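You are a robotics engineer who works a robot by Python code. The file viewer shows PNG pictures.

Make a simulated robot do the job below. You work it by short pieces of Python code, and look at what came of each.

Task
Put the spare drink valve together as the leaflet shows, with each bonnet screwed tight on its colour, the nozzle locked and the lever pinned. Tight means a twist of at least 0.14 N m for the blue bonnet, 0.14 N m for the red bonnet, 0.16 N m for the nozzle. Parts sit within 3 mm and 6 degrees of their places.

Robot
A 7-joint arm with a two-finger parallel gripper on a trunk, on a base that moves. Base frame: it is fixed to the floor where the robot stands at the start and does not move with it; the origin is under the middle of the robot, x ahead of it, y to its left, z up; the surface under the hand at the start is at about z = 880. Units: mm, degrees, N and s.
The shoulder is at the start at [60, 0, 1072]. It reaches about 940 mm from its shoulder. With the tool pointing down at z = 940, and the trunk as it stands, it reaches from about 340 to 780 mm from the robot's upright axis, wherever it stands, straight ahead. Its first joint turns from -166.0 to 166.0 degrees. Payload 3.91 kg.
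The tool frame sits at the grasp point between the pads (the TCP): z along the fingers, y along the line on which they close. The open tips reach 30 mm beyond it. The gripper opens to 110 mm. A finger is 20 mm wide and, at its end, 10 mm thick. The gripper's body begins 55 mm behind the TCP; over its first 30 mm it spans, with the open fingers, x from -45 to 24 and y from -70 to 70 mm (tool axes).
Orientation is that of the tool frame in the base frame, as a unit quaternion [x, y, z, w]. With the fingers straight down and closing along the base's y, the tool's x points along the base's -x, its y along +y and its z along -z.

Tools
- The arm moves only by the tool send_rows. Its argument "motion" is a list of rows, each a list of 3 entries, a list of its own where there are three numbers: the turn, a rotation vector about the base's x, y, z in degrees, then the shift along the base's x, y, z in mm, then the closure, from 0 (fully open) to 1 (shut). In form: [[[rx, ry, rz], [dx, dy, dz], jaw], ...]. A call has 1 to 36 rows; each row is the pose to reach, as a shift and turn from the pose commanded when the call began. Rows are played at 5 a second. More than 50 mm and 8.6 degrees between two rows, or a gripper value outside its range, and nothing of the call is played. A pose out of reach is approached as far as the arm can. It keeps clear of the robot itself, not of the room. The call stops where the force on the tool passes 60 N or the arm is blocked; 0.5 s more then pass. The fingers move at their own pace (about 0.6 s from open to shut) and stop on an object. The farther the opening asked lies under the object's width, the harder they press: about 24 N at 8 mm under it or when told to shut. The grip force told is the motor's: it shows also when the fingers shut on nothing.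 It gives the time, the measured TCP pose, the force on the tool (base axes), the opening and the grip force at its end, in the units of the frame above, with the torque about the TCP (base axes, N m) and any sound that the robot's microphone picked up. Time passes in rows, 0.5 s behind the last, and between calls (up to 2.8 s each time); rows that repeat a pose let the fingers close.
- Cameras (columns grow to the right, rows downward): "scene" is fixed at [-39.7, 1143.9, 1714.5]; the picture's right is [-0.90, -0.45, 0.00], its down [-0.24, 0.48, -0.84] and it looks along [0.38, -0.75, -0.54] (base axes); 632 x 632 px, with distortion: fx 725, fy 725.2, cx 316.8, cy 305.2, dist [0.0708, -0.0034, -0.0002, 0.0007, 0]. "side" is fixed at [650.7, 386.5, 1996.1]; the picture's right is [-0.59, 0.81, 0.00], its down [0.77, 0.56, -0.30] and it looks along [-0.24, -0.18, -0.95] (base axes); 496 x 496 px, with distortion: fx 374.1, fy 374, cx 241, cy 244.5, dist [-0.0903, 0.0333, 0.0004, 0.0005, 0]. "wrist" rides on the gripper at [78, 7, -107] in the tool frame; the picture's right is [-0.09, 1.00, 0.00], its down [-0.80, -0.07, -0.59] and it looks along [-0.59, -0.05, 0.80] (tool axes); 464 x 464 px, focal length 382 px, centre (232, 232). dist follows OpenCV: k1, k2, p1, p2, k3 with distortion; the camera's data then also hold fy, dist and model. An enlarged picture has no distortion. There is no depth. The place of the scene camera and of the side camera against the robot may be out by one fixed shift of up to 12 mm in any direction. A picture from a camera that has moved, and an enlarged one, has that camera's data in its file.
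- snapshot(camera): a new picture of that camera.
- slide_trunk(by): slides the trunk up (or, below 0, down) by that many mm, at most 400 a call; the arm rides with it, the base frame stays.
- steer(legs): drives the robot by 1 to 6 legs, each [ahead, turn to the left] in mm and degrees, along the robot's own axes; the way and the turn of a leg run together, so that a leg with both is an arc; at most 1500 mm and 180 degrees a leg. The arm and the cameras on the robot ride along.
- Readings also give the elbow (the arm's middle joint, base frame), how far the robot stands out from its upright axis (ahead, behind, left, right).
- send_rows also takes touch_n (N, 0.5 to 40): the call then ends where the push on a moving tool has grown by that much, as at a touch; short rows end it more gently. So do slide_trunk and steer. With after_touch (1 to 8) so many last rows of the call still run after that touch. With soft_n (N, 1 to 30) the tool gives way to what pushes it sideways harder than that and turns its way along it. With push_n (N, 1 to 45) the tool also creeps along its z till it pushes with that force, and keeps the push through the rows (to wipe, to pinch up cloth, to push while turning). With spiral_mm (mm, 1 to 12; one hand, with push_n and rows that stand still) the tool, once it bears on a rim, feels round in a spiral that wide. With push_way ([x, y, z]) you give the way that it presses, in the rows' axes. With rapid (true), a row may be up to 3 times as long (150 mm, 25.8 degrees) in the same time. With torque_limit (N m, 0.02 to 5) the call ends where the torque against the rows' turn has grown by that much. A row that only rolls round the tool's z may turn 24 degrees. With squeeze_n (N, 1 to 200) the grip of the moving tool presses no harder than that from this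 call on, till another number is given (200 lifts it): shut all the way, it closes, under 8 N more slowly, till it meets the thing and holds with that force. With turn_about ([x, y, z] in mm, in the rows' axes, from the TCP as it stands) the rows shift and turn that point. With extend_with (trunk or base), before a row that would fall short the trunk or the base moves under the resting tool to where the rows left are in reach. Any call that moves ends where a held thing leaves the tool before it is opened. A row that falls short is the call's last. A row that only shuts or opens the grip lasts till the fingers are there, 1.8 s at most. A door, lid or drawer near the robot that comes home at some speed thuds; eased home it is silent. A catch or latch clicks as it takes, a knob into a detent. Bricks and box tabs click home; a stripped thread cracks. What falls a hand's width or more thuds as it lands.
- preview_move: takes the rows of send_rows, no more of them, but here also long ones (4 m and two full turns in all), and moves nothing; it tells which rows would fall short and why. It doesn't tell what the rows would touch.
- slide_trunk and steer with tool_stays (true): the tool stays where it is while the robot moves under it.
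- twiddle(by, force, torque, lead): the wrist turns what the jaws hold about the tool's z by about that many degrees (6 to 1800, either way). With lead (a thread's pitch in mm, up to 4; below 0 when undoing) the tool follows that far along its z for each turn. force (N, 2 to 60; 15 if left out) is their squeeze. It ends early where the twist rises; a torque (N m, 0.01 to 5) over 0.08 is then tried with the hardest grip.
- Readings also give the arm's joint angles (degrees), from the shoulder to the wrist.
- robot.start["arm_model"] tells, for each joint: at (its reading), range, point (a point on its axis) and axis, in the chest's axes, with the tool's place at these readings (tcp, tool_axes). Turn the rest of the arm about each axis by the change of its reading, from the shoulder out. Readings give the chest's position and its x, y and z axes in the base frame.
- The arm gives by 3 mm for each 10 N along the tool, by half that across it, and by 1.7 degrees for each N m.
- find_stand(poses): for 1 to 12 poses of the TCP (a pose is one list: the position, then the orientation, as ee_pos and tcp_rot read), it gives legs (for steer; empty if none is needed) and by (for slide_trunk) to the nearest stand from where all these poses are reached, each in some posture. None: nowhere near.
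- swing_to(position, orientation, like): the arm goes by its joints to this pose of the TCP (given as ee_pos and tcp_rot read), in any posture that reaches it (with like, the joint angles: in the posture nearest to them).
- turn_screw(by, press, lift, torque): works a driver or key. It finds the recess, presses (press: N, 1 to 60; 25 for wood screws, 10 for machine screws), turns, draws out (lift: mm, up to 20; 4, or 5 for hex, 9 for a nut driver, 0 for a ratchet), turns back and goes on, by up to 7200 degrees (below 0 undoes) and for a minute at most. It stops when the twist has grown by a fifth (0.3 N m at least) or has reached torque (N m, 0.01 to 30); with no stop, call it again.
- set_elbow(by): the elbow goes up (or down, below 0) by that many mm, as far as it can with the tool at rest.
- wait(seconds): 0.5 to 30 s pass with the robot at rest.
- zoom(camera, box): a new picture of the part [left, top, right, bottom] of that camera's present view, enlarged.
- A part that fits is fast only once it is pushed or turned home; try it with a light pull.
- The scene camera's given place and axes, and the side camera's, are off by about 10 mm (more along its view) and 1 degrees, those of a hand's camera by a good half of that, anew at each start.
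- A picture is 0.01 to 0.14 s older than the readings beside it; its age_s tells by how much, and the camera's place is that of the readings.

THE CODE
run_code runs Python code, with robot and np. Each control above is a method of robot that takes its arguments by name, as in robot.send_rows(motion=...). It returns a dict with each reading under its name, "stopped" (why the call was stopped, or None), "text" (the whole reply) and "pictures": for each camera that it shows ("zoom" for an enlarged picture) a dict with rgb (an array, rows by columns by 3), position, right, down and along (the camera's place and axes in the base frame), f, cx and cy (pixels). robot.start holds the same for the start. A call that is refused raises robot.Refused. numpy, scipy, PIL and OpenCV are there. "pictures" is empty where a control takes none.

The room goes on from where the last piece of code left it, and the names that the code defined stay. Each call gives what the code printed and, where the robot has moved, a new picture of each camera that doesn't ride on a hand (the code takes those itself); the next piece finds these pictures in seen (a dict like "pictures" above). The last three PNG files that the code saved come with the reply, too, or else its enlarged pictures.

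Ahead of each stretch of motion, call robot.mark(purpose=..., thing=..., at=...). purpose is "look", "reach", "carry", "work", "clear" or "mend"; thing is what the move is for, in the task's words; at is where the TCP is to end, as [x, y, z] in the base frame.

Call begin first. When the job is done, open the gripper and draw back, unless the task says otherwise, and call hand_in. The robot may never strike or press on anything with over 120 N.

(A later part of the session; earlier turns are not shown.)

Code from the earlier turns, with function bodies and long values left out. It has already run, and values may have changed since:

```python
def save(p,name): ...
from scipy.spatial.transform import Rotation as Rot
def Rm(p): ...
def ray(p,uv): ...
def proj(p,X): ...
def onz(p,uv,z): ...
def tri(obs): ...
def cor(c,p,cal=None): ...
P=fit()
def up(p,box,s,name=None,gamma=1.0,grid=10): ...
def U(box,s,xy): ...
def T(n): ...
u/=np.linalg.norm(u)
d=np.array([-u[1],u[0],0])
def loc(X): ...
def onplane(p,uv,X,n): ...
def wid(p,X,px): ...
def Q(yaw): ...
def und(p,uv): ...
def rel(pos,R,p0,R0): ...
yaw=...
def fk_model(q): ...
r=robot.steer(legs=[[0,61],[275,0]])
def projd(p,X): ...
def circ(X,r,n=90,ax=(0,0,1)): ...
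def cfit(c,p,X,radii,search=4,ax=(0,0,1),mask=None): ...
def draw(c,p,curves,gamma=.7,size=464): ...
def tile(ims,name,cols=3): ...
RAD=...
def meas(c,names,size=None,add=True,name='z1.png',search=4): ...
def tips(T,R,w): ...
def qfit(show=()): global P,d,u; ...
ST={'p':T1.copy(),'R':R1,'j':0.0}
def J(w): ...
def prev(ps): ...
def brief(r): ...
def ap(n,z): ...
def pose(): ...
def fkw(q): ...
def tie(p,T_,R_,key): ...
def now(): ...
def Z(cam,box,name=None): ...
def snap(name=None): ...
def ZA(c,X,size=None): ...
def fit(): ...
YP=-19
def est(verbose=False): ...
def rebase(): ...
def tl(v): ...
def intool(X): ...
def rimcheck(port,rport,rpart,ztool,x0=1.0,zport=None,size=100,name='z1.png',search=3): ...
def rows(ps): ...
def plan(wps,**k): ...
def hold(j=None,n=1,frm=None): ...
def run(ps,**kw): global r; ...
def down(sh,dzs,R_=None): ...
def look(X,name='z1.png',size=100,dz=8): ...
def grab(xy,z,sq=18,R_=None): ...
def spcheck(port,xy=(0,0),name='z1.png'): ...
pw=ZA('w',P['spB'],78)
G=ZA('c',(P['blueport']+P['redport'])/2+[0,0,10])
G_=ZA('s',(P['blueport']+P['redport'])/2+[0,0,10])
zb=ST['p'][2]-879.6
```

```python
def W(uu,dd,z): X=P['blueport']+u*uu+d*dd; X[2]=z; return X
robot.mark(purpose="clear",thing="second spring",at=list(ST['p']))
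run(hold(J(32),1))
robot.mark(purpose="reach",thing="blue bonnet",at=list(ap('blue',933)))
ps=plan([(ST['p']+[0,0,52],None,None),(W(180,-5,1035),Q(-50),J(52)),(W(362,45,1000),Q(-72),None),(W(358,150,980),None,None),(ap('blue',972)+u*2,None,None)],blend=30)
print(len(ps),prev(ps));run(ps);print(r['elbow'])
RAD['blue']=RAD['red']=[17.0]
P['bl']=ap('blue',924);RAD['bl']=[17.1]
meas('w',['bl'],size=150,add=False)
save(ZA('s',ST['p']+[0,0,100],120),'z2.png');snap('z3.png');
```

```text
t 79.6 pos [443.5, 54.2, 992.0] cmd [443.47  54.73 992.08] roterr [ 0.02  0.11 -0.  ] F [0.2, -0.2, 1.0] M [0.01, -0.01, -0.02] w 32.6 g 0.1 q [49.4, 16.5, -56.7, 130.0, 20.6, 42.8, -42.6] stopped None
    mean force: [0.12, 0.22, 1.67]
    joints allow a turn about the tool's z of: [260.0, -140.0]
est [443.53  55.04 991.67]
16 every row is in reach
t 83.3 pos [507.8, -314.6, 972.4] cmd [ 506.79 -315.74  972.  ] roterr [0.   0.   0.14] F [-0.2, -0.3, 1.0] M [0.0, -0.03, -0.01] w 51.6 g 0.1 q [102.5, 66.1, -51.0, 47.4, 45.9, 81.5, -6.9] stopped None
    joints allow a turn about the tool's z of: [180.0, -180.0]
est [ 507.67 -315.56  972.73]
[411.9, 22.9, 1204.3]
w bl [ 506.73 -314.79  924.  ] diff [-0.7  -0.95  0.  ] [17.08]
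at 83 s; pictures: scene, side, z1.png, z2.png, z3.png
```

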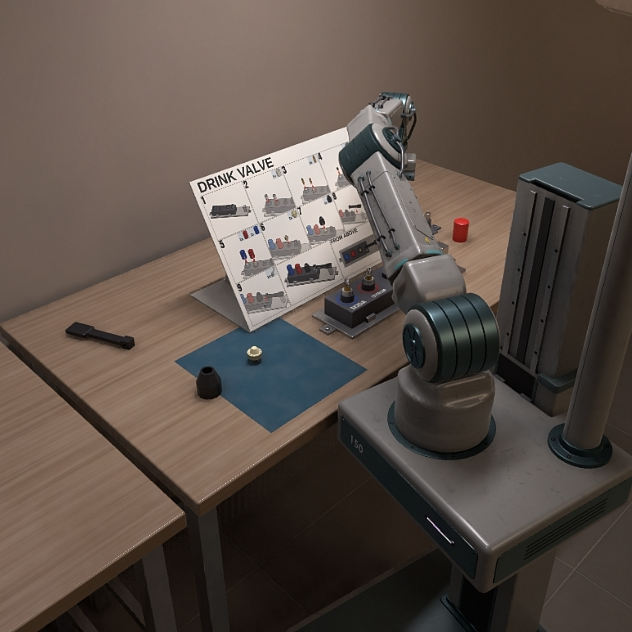

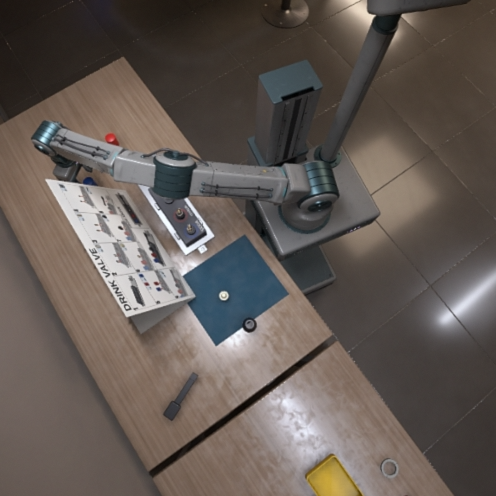

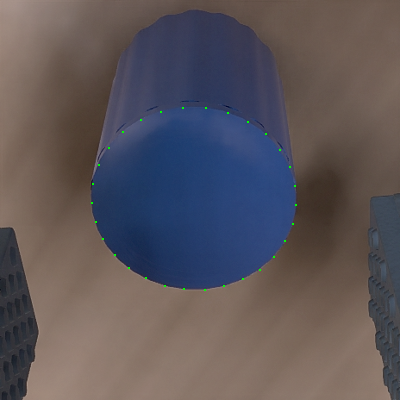

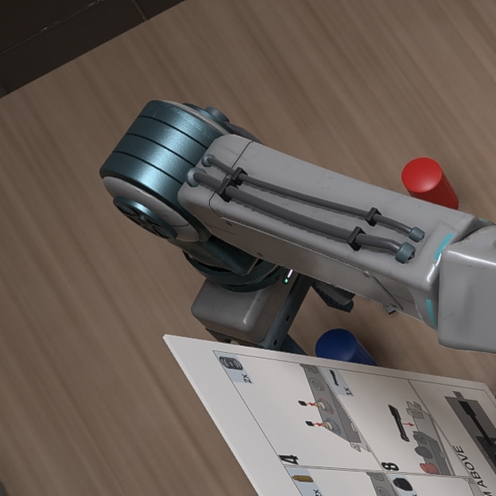

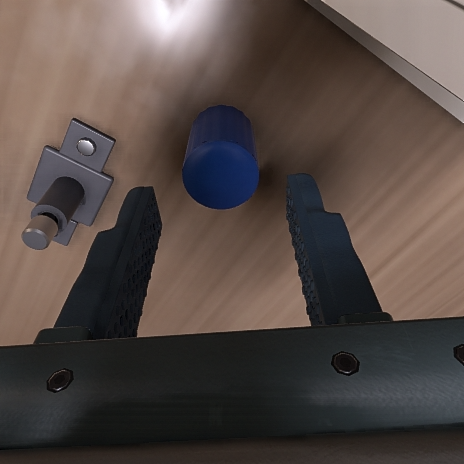

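```python
PINW=Z('wrist',[5,165,95,255],'z2.png')
grab([506.3,-314.6],933,sq=200)
zb=ST['p'][2]-879.6;print('bottom in tool z',zb)
assert 30<r['gripper_width']<36
robot.mark(purpose="carry",thing="blue bonnet",at=list(ap('blueport',988)))
ps=plan([(ST['p']+u*3+[0,0,35],None,None),(W(352,150,995),None,None),(W(352,45,1030),Q(-72),None),(W(180,-5,1055),Q(-45),None),(ap('blueport',1058),Q(YP),None),(ap('blueport',1010),None,None)],blend=28)
print(len(ps),prev(ps));run(ps)
def boncheck(port,name='z1.png',xy=None):
    pw=ZA('w',tl([0,0,zb-15]),190);pc=cor('w',pw)
    Xt,rt,_=cfit('w',pw,tl([0,0,zb-44.5]),[17.1],3);print('top in tool',intool(Xt),rt)
    X0=ap(port,927.5);cy2=proj(pc,X0)[1]
    Xr,rr,_=cfit('w',pw,X0,[21,18],2,mask=lambda q:q[:,1]<cy2);print('ring',Xr,rr)
    Xb=Xt+ST['R'].apply([0,0,44.5]);print('bottom',Xb,'SHIFT',Xr-Xb)
    cv=[circ(Xt,17.1,36),circ(Xb,17.1,36),circ(Xr,rr[0],36),circ(Xr+[0,0,13.3],13.55,36)]
    G=ZA('c',ap(port,950));tile([draw('w',pw,cv,size=640),draw('c',G,cv,size=632*3,gamma=.5)[628:1268,628:1268]],name)
    return Xr-Xb,Xt
sh,Xt=boncheck('blueport')
```

```text
t 85.5 pos [506.8, -314.5, 932.6] cmd [ 506.3 -314.6  933. ] roterr [0.16 0.03 0.14] F [-0.4, -0.8, 0.2] M [0.05, 0.01, 0.01] w 32.6 g 24.1 q [102.0, 68.1, -49.6, 50.4, 46.4, 77.1, -8.1] stopped None
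    mean force: [0.03, 0.09, 0.42]
    joints allow a turn about the tool's z of: [180.0, -180.0]
est [ 506.12 -314.95  932.68]
bottom in tool z 53.075898715909034
16 every row is in reach
t 89.1 pos [441.0, 55.9, 1010.7] cmd [ 442.95   55.35 1010.  ] roterr [-0.09  0.13 -0.11] F [-0.2, -0.2, -0.6] M [-0.02, 0.0, -0.01] w 32.6 g 24.5 q [46.7, 13.2, -58.8, 129.2, 15.7, 45.1, -37.9] stopped None
    joints allow a turn about the tool's z of: [260.0, -140.0]
est [ 440.34   55.63 1010.59]
top in tool [-0.64 -0.08  8.57] [17.16]
ring [442.37  55.54 927.5 ] [20.8  17.27]
bottom [440.74  55.29 957.52] SHIFT [  1.64   0.25 -30.02]
at 89 s; pictures: scene, side, z2.png, z1.png
```

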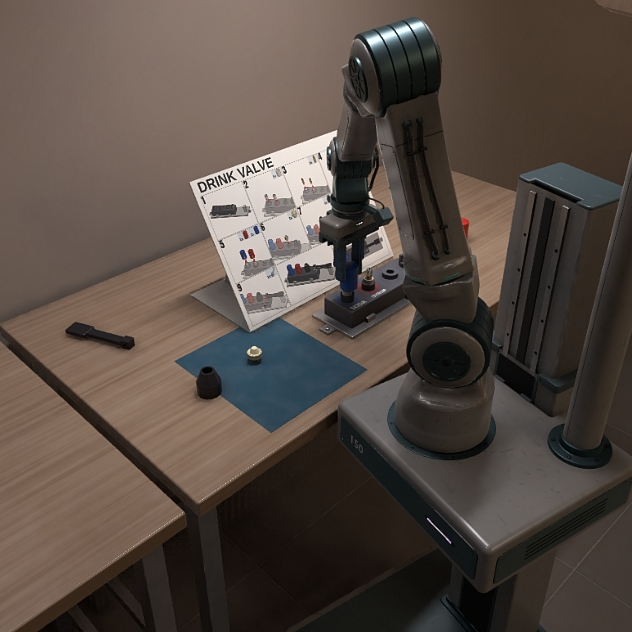

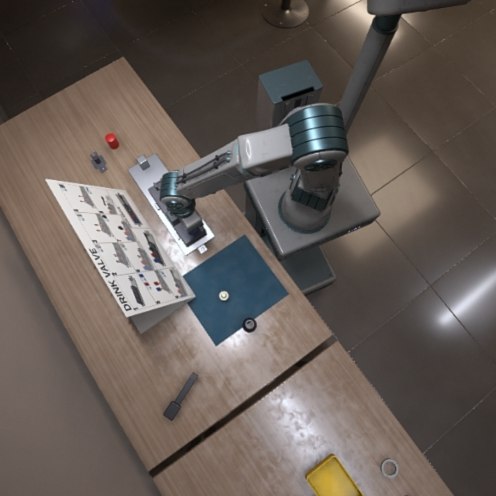

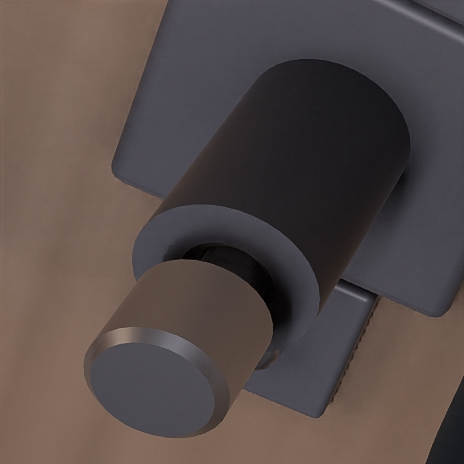

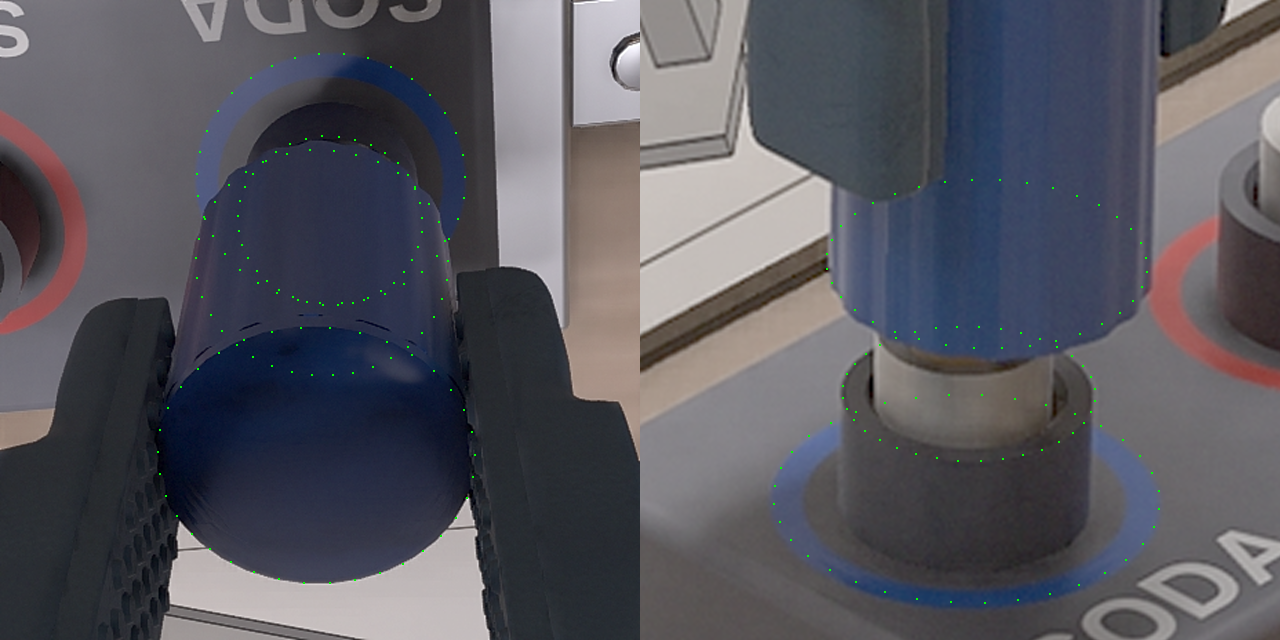

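```python
run(down([2.0,.1],[3,7,11,14,16,18,20,22,24,26,28]),touch_n=4)
sh,Xt=boncheck('blueport')
```

```text
t 91.7 pos [443.2, 54.9, 988.1] cmd [442.34  55.73 982.59] roterr [-0.08  0.24 -0.23] F [0.3, -0.1, 0.0] M [0.0, -0.04, -0.01] w 32.6 g 23.7 q [50.5, 16.9, -55.5, 130.3, 20.6, 42.0, -42.2] stopped stopped in row 10: the force on the tool changed by as much as was asked; the commanded pose now lies on the row's line, as far along as the tool got
    joints allow a turn about the tool's z of: [260.0, -140.0]
    stopped in row 10: the force on the tool changed by as much as was asked; the commanded pose now lies on the row's line, as far along as the tool got
est [443.2   54.78 987.61]
top in tool [-0.44 -0.06  8.57] [17.11]
ring [442.72  54.94 927.5 ] [20.96 17.43]
bottom [443.36  54.57 934.53] SHIFT [-0.64  0.38 -7.03]
at 92 s; pictures: scene, side, z1.png
```

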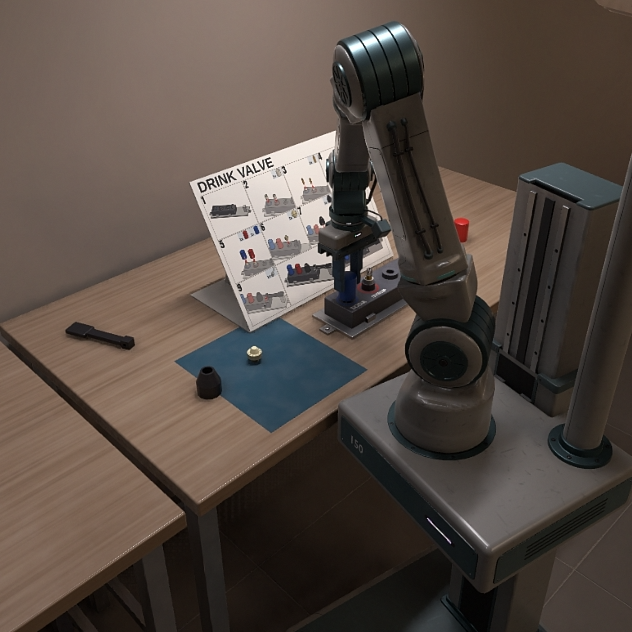

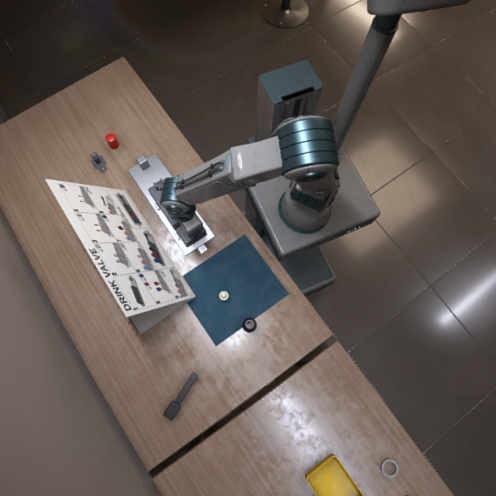

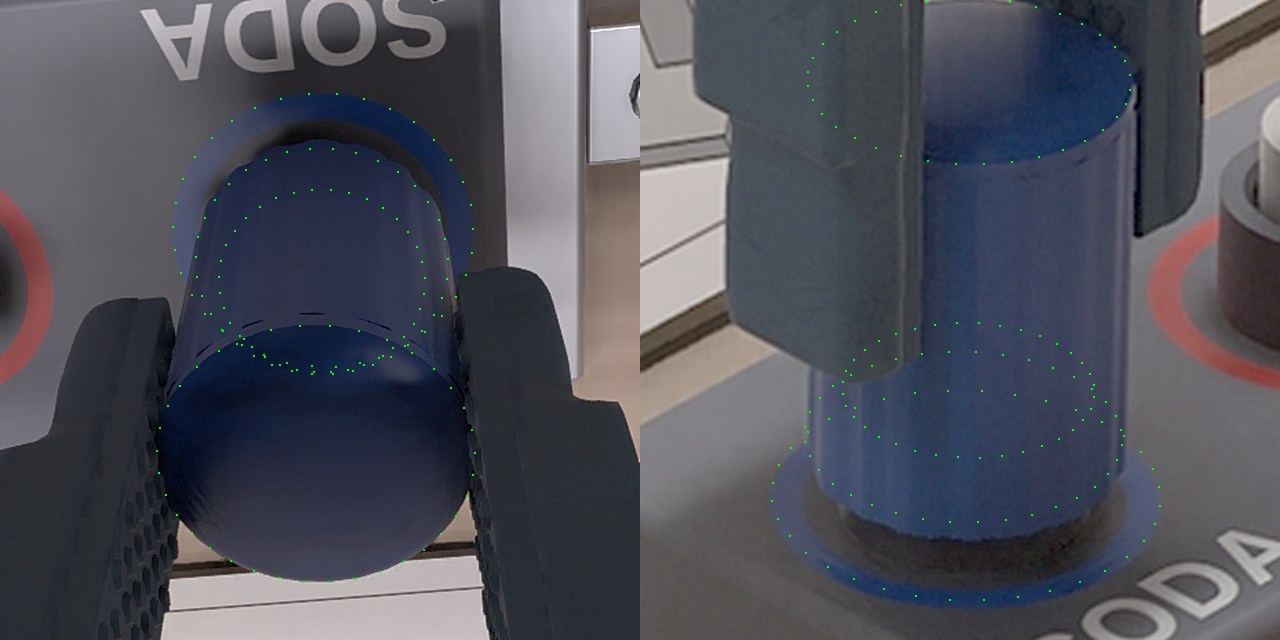

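```python
def roll(deg,step=20,dz=0,j=None,**kw):
    """clockwise from above for deg>0"""
    global r
    n=int(np.ceil(abs(deg)/step))+1
    st=np.ones(n);st[0]=st[-1]=.5;a=np.cumsum(st)/st.sum()
    if j is not None: ST['j']=j
    r=robot.send_rows(motion=[[[0,0,float(-deg*x)],[0,0,float(dz*x)],ST['j']] for x in a],**kw)
    ST['Rc']=Rot.from_euler('z',-deg,degrees=True)*ST['Rc'];ST['R']=ST['Rc'];brief(r);rebase()
    if np.degrees((ST['R']*ST['Rc'].inv()).magnitude())>.7: ST['Rc']=ST['R']
    print('est',ST['p'],'yaw',yaw(),'z axis',ST['R'].apply([0,0,57.3]))
def yaw(): x=-ST['R'].apply([1,0,0]);return float(np.degrees(np.arctan2(x[1],x[0])))
robot.mark(purpose="work",thing="blue bonnet",at=list(ap('blueport',982)))
roll(240,step=18,push_n=5,torque_limit=0.2)
look(ap('blueport',945),size=200,dz=0)
```

```text
t 95.1 pos [443.0, 56.2, 986.1] cmd [443.2   54.78 987.61] roterr [-0.07 -0.09  0.28] F [-2.3, 1.0, 3.6] M [0.02, 0.0, 0.04] w 32.3 g 23.8 q [33.2, 59.4, -95.5, 130.7, 62.9, 74.4, 156.1] stopped None
    joints allow a turn about the tool's z of: [20.0, -360.0]
est [442.11  56.15 986.12] yaw 101.30609125270128 z axis [  0.1   -0.01 -57.3 ]
at 95 s; pictures: scene, side, z1.png
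```

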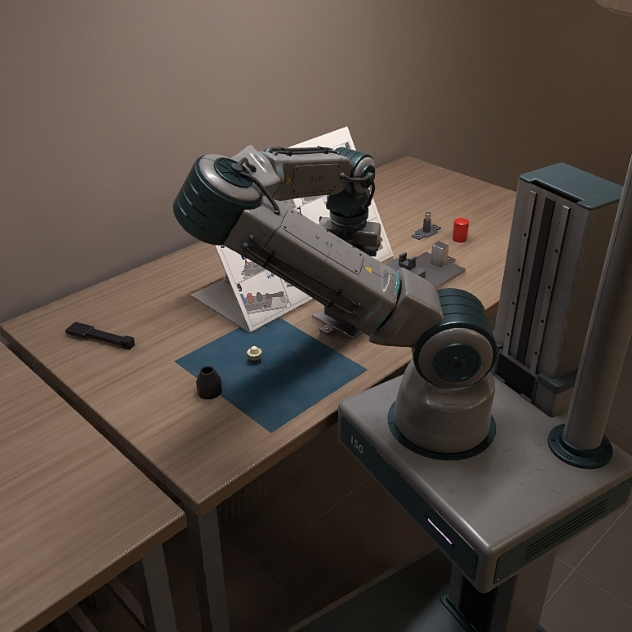

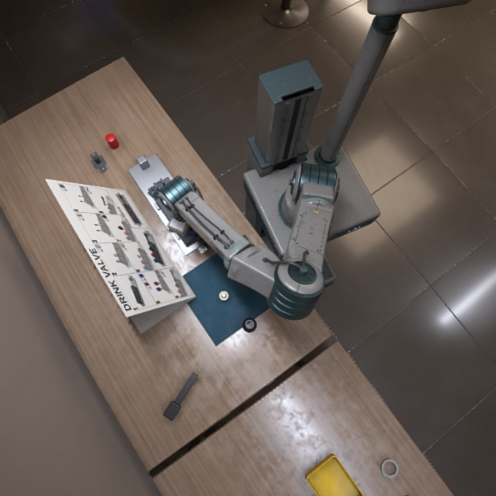

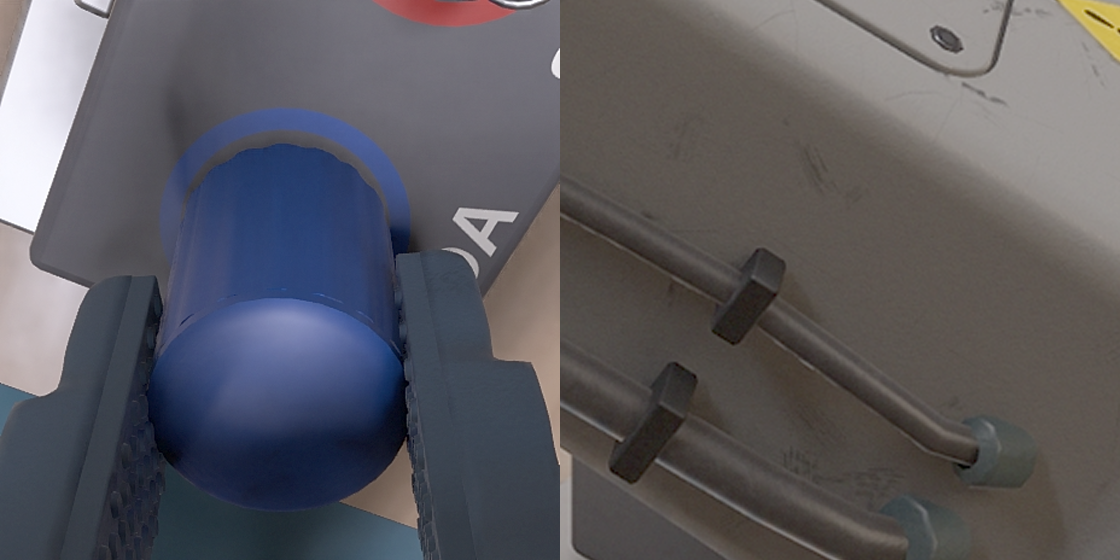

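```python
o=fkw(r['joint angles'])[2]
for X in o[3:]: l=loc(X);print(X,l,'dist to leaflet plane',(96+(l[2]-883)*.583-l[1])*.864)
print(r['text'])
```

```text
[ 483.8   397.26 1268.43] [-336.84  -71.45 1268.43] dist to leaflet plane 338.82415319145304
[ 492.07  280.14 1254.86] [-228.62  -25.9  1254.86] dist to leaflet plane 292.63141961629435
[ 441.98   56.47 1190.78] [  -0.75   -1.28 1190.78] dist to leaflet plane 239.0790069355722
[ 442.07   56.48 1120.78] [  -0.78   -1.2  1120.78] dist to leaflet plane 203.7543788858127
time: 95.1
ee_pos: [443.0, 56.2, 986.1]
tcp_rot: [0.773, -0.634, 0.001, 0.0]
ft_force: [-2.3, 1.0, 3.6]
wrist_torque: [0.02, 0.0, 0.04]
gripper_width: 32.3
grasp_force: 23.8
joint angles: [33.2, 59.4, -95.5, 130.7, 62.9, 74.4, 156.1]
elbow: [484.2, 398.7, 1266.6]
joints allow a turn about the tool's z of: [20.0, -360.0]
trunk travel left (down, up): [-517.0, 93.0]
robot x, y, heading: [143.8, 238.6, 59.0]
stands out: [391.0, 252.0, 258.0, 420.0]
chest position: [144.0, 238.3, 1071.9]
chest axes: [[0.5151, 0.8571, 0.0001], [-0.8571, 0.5151, -0.0003], [-0.0003, 0.0001, 1.0]]
at 95 s; pictures: none, as the robot has not moved
```

```python
def regrip(back,wopen,centre,z=None,step=23):
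    global r
    n=int(np.ceil(abs(back)/step))+1;st=np.ones(n);st[0]=st[-1]=.5;a=np.cumsum(st)/st.sum()
    s=np.array([centre[0]-ST['p'][0],centre[1]-ST['p'][1],0 if z is None else z-ST['p'][2]])
    m=[[[0,0,0],[0,0,0],J(wopen)]]+[[[0,0,float(back*x)],[0,0,0],J(wopen)] for x in a]
    r=robot.send_rows(motion=m);ST['j']=J(wopen)
    ST['Rc']=Rot.from_euler('z',back,degrees=True)*ST['Rc'];ST['R']=ST['Rc'];brief(r);rebase();print('est',ST['p'],'yaw',yaw(),'elbow',r['elbow'])
regrip(280,45,P['blueport'])
P['bl']=ap('blueport',977.3);meas('w',['bl'],size=170,add=False)
```

```text
t 99.2 pos [443.6, 55.6, 985.1] cmd [442.11  56.15 986.12] roterr [-0.07 -0.25  0.32] F [-0.3, 0.3, -0.5] M [0.01, -0.01, -0.03] w 45.0 g 0.1 q [62.1, 13.5, -41.6, 130.7, 14.1, 39.9, -76.2] stopped None
    joints allow a turn about the tool's z of: [300.0, -110.0]
est [443.33  56.28 984.55] yaw 21.358852760491065 elbow [289.2, 257.9, 1434.7]
w bl [442.74  55.4  977.3 ] diff [-0.21  0.05  0.  ] [17.01]
at 99 s; pictures: scene, side, z1.png
```

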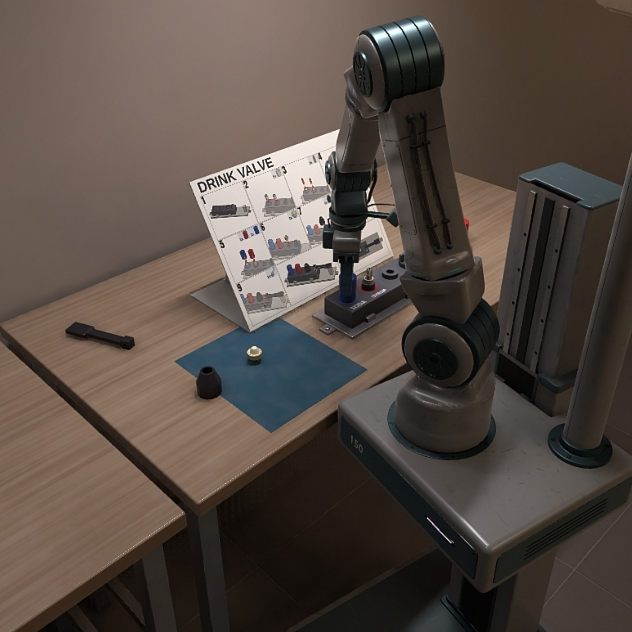

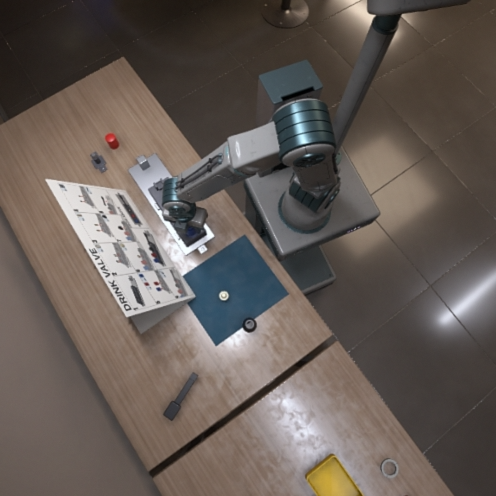

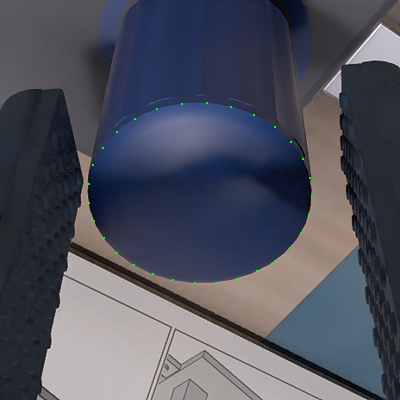

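```python
def tw(by,force,torque,lead):
    global r
    r=robot.twiddle(by=by,force=force,torque=torque,lead=lead);brief(r);rebase();ST['Rc']=ST['R'];ST['j']=J(r['gripper_width']);print('est',ST['p'],'yaw',yaw(),ST['R'].apply([0,0,57.3]))
tw(900,20,0.22,2.5)
look(ap('blueport',945),size=200,dz=0)
```

```text
t 133.4 pos [442.4, 54.7, 979.7] cmd [443.33  56.28 984.55] roterr [   0.13    0.33 -118.01] F [-0.1, 0.6, 0.2] M [0.0, 0.01, 0.03] w 50.8 g 0.1 q [49.3, 19.1, -57.5, 130.8, 24.6, 41.6, 31.3] stopped the twist at the wrist rose to the torque asked for
    mean force: [-0.39, 0.35, 0.17]
    fingers rolled: 833.0
    strokes: 7
    stopped: the twist at the wrist rose to the torque asked for
est [442.14  54.9  979.89] yaw -96.63248374806669 [ -0.15   0.2  -57.3 ]
at 133 s; pictures: scene, side, z1.png
```

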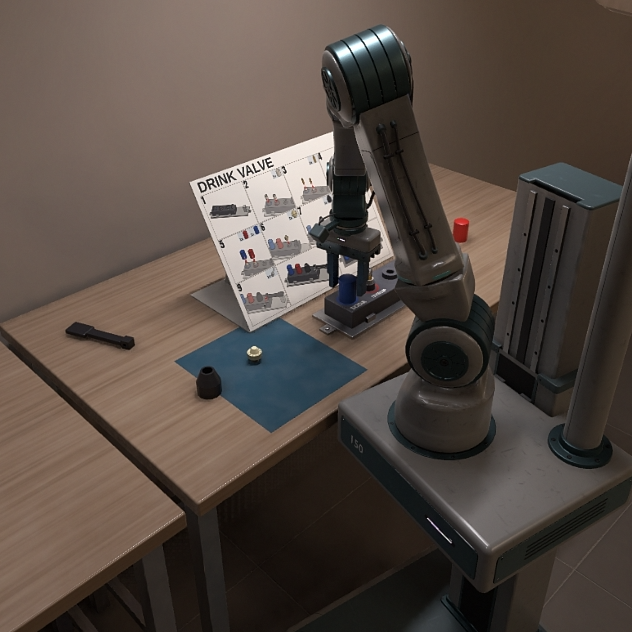

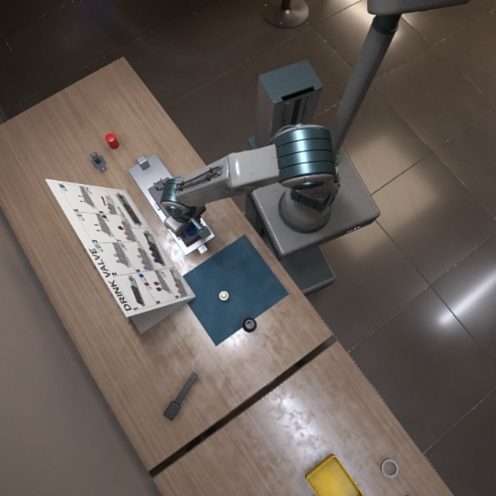

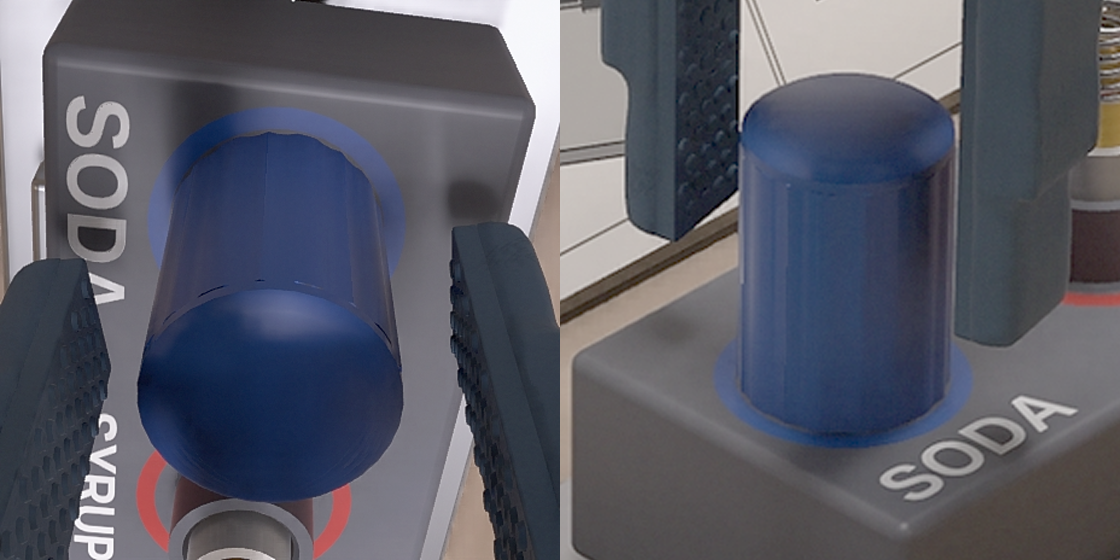

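```python
robot.mark(purpose="reach",thing="red bonnet",at=list(ap('red',933)))
ps=plan([(ST['p']+[0,0,66],None,None),(W(200,0,1035),Q(-85),None),(ap('red',1005),Q(-75),None),(ap('red',968),None,None)],blend=28)
print(len(ps),prev(ps));run(ps)
P['rd']=ap('red',924);RAD['rd']=[17.1]
meas('w',['rd'],size=150,add=False)
PINW2=ZA('w',P['pin']-[0,0,12],90);save(PINW2,'z2.png')
```

```text
15 every row is in reach
t 136.9 pos [347.6, -364.5, 969.2] cmd [ 346.35 -366.11  968.  ] roterr [ 0.16  0.02 -0.21] F [1.0, 0.2, 0.0] M [0.03, 0.0, -0.01] w 50.8 g 0.1 q [117.7, 60.6, -39.8, 54.3, 35.2, 75.2, -16.1] stopped None
    joints allow a turn about the tool's z of: [200.0, -170.0]
est [ 347.29 -364.61  968.62]
w rd [ 345.62 -366.51  924.  ] diff [-0.73 -0.39  0.  ] [17.07]
at 137 s; pictures: scene, side, z1.png, z2.png
```

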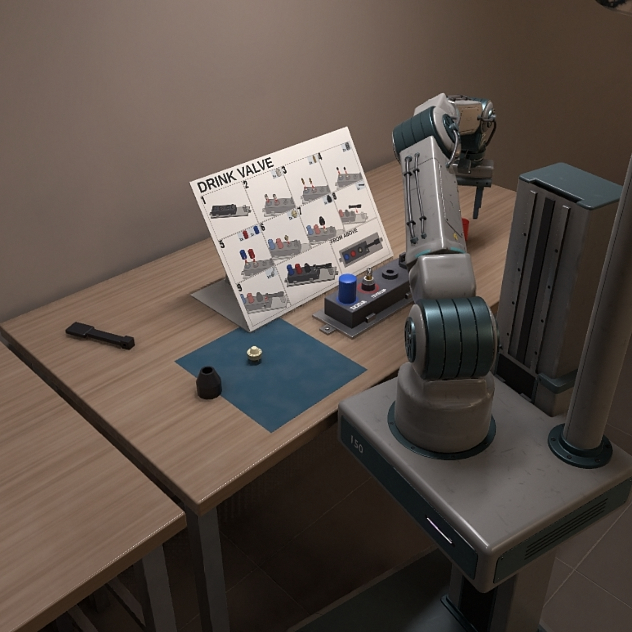

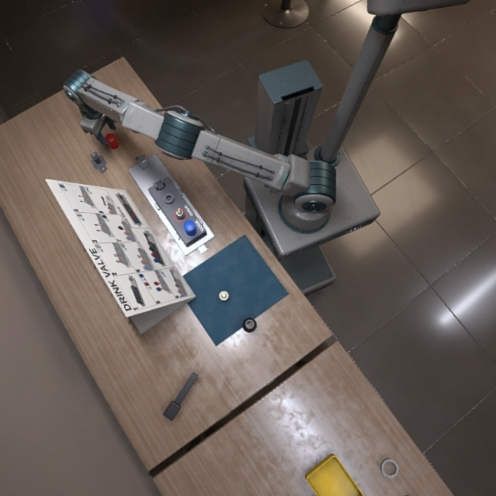

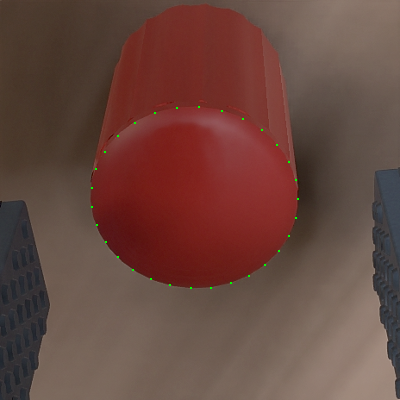

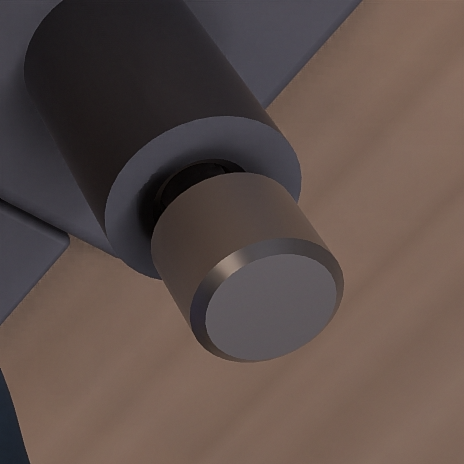

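```python
grab([345.7,-366.7],936.5,sq=200)
zb=ST['p'][2]-879.4;print('bottom in tool z',zb)
assert 30<r['gripper_width']<36
robot.mark(purpose="carry",thing="red bonnet",at=list(ap('redport',991)))
ps=plan([(ST['p']+[0,6,75],None,None),(W(230,5,1052),Q(-42),None),(ap('redport',1063),Q(0),None),(ap('redport',1011),None,None)],blend=28)
print(len(ps),prev(ps));run(ps)
sh,Xt=boncheck('redport')
```

```text
t 138.4 pos [345.7, -366.9, 935.0] cmd [ 345.7 -366.7  936.5] roterr [ 0.16  0.02 -0.21] F [-0.2, -0.6, 0.1] M [0.04, 0.0, -0.01] w 32.3 g 23.8 q [118.3, 62.9, -38.8, 55.0, 35.8, 72.2, -16.7] stopped None
    mean force: [0.08, 0.08, -0.15]
    joints allow a turn about the tool's z of: [200.0, -170.0]
est [ 344.68 -367.81  935.77]
bottom in tool z 56.37322076932901
16 every row is in reach
t 142.1 pos [425.2, -0.2, 1011.4] cmd [ 423.39   -1.33 1011.  ] roterr [0.   0.11 0.  ] F [-0.6, 0.4, 0.1] M [0.0, -0.01, 0.01] w 32.4 g 24.1 q [78.0, 12.8, -33.5, 124.4, 9.8, 45.4, -58.8] stopped None
    joints allow a turn about the tool's z of: [280.0, -120.0]
est [ 424.68   -0.09 1011.49]
top in tool [ 0.27 -0.1  11.87] [17.2]
ring [423.48  -1.4  927.5 ] [20.92 17.41]
bottom [424.3   -0.15 955.12] SHIFT [ -0.82  -1.25 -27.62]
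at 142 s; pictures: scene, side, z1.png
```

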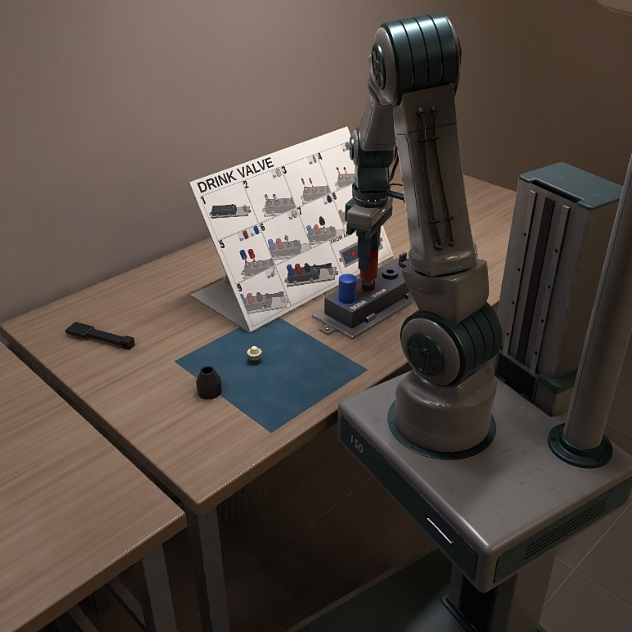

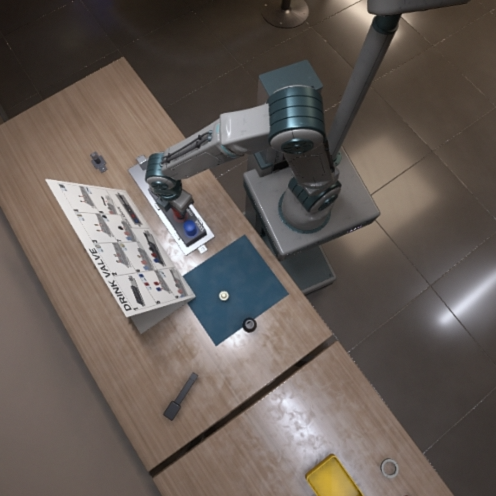

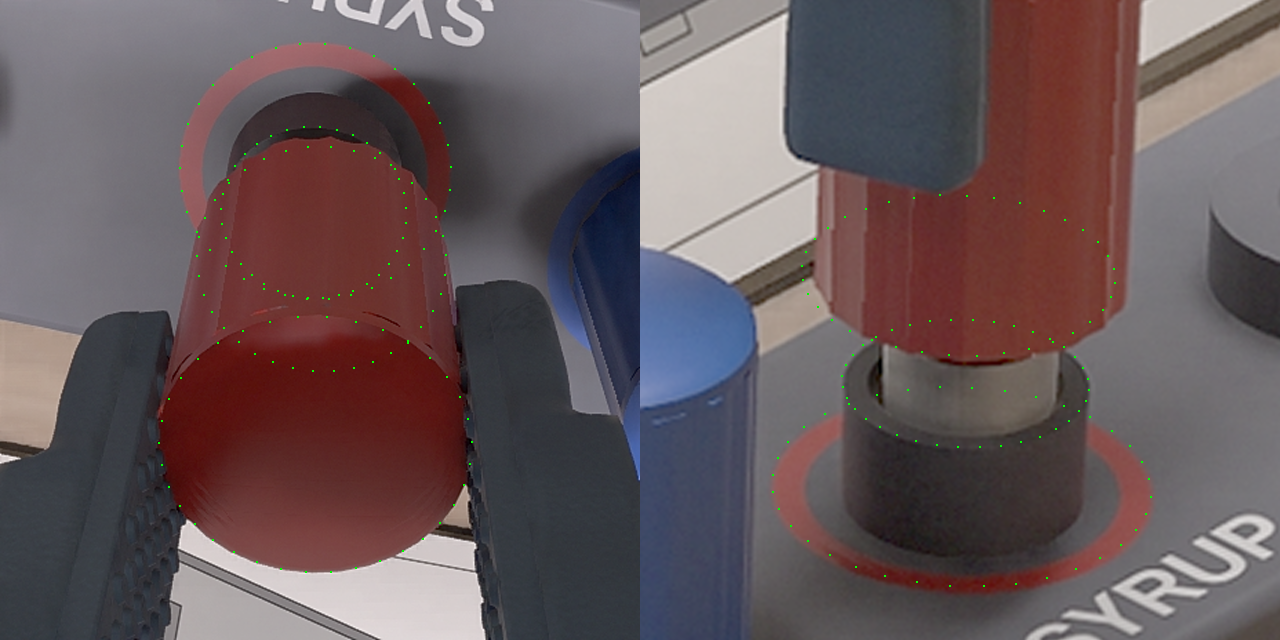

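```python
run(down([-.1,-1.1],[3,7,10,12,14,16,18,20,22,24,26]),touch_n=4)
sh,Xt=boncheck('redport')
```

```text
t 144.6 pos [424.2, -1.3, 990.6] cmd [424.58  -1.19 985.49] roterr [0.11 0.11 0.  ] F [2.9, 0.8, 0.4] M [0.03, 0.03, -0.01] w 32.4 g 24.2 q [79.4, 15.5, -32.5, 125.4, 12.4, 42.2, -61.3] stopped stopped in row 10: the force on the tool changed by as much as was asked; the commanded pose now lies on the row's line, as far along as the tool got
    joints allow a turn about the tool's z of: [280.0, -120.0]
    stopped in row 10: the force on the tool changed by as much as was asked; the commanded pose now lies on the row's line, as far along as the tool got
est [424.23  -1.21 990.63]
top in tool [ 0.29 -0.13 11.87] [17.21]
ring [422.92  -1.17 927.5 ] [20.99 17.46]
bottom [423.86  -1.27 934.25] SHIFT [-0.94  0.1  -6.75]
at 145 s; pictures: scene, side, z1.png
```

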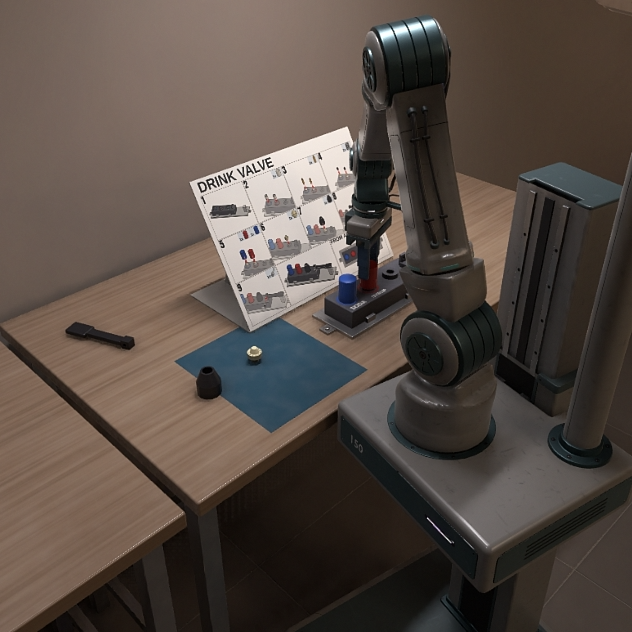

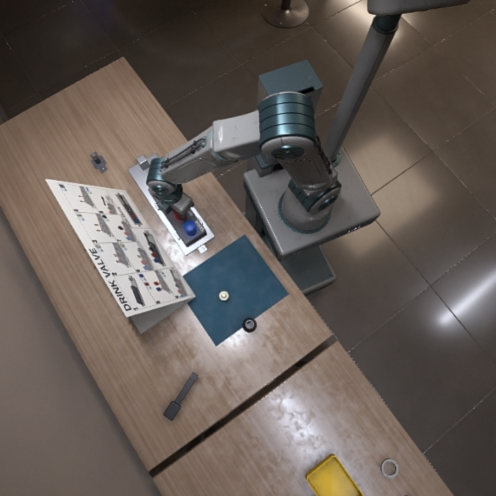

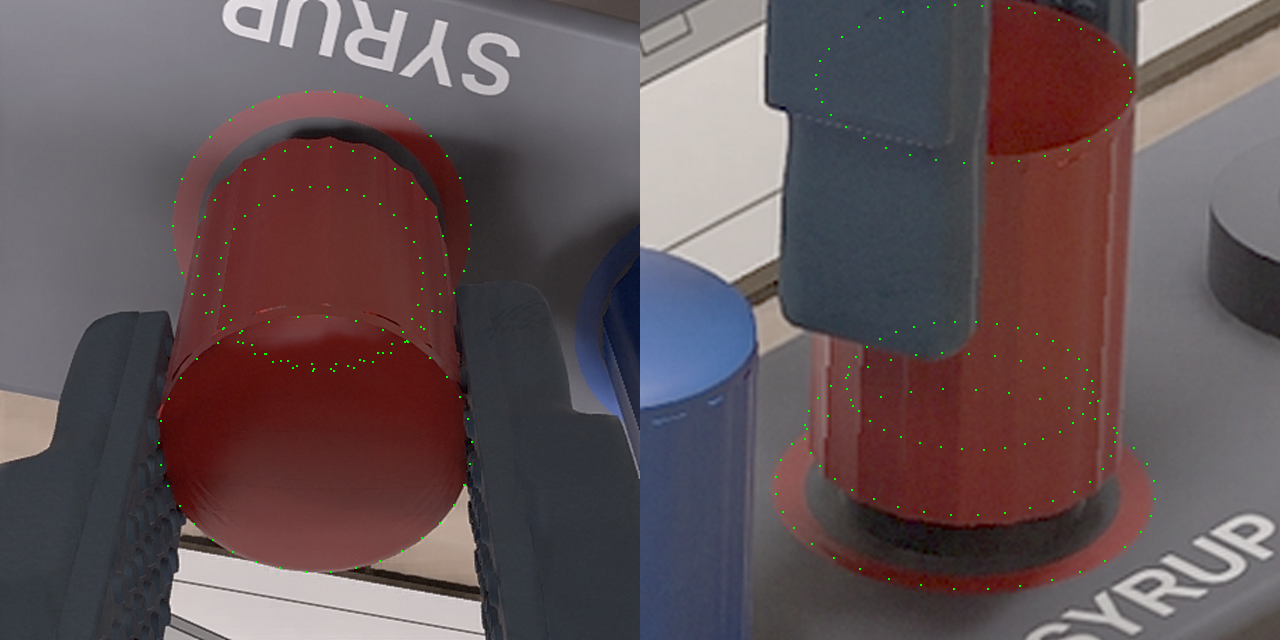

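```python
robot.mark(purpose="work",thing="red bonnet",at=list(ap('redport',984)))
run(down([0,0],[1.3]))
tw(1300,20,0.22,2.0)
look(ap('redport',945),size=200,dz=0)
```

```text
t 145.0 pos [424.2, -1.3, 990.6] cmd [424.23  -1.21 989.33] roterr [0.   0.11 0.  ] F [3.2, 1.1, 3.7] M [0.06, 0.02, 0.0] w 32.4 g 23.6 q [79.4, 15.6, -32.5, 125.4, 12.4, 42.1, -61.3] stopped None
    joints allow a turn about the tool's z of: [280.0, -120.0]
est [424.23  -1.33 990.43]
t 187.0 pos [423.3, -2.2, 985.6] cmd [424.23  -1.33 990.43] roterr [  -1.05   -0.73 -112.  ] F [1.1, 0.4, -0.6] M [0.04, 0.05, 0.01] w 49.4 g 0.0 q [61.5, 21.1, -53.9, 126.3, 24.1, 42.9, 39.6] stopped the twist at the wrist rose to the torque asked for
    mean force: [0.35, 0.11, 0.2]
    fingers rolled: 1070.0
    strokes: 8
    stopped: the twist at the wrist rose to the torque asked for
est [422.52  -2.1  985.2 ] yaw -111.97027969527834 [ -0.27  -0.91 -57.29]
at 187 s; pictures: scene, side, z1.png
```

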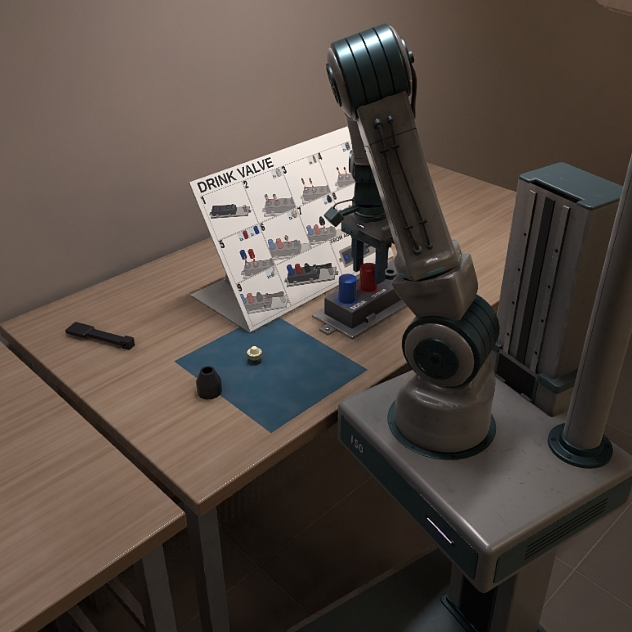

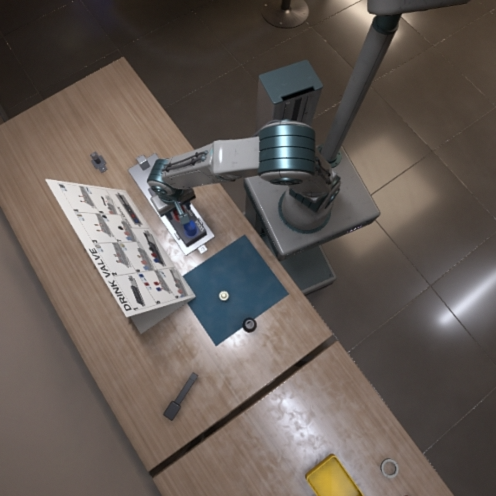

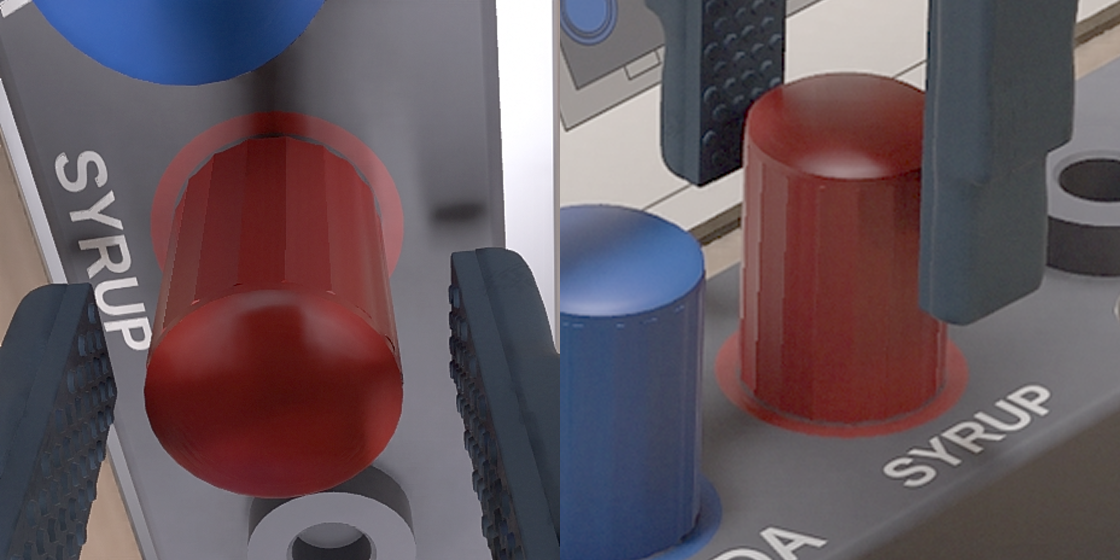

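```python
robot.mark(purpose="reach",thing="diffuser",at=list(ap('diff',919.5)))
ps=plan([(ST['p']+[0,0,60],Q(-108),None),(ap('diff',1015)+[-15,-30,0],Q(-25),J(42)),(ap('diff',975),Q(-15),None),(ap('diff',947),None,None)],blend=28)
print(len(ps),prev(ps));run(ps)
P['dd']=ap('diff',897.8);RAD['dd']=[13.1]
meas('w',['dd','diff'],size=110,add=False,search=2.5)
save(ZA('c',P['redport']+[0,0,10]),'z2.png')
```

```text
18 every row is in reach
t 190.9 pos [538.3, 244.5, 947.1] cmd [537.78 248.12 947.  ] roterr [0.03 0.23 0.3 ] F [0.4, -0.1, -0.1] M [-0.01, 0.0, -0.02] w 43.4 g 0.0 q [40.0, 18.9, -29.1, 130.6, 16.2, 34.0, -7.6] stopped None
    joints allow a turn about the tool's z of: [230.0, -240.0]
est [538.15 245.12 946.68]
w dd [538.86 246.7  897.8 ] diff [ 1.09 -1.43  0.  ] [13.07]
w diff [538.73 246.8  907.11] diff [ 0.95 -1.32  0.  ] [5.03]
at 191 s; pictures: scene, side, z1.png, z2.png
```

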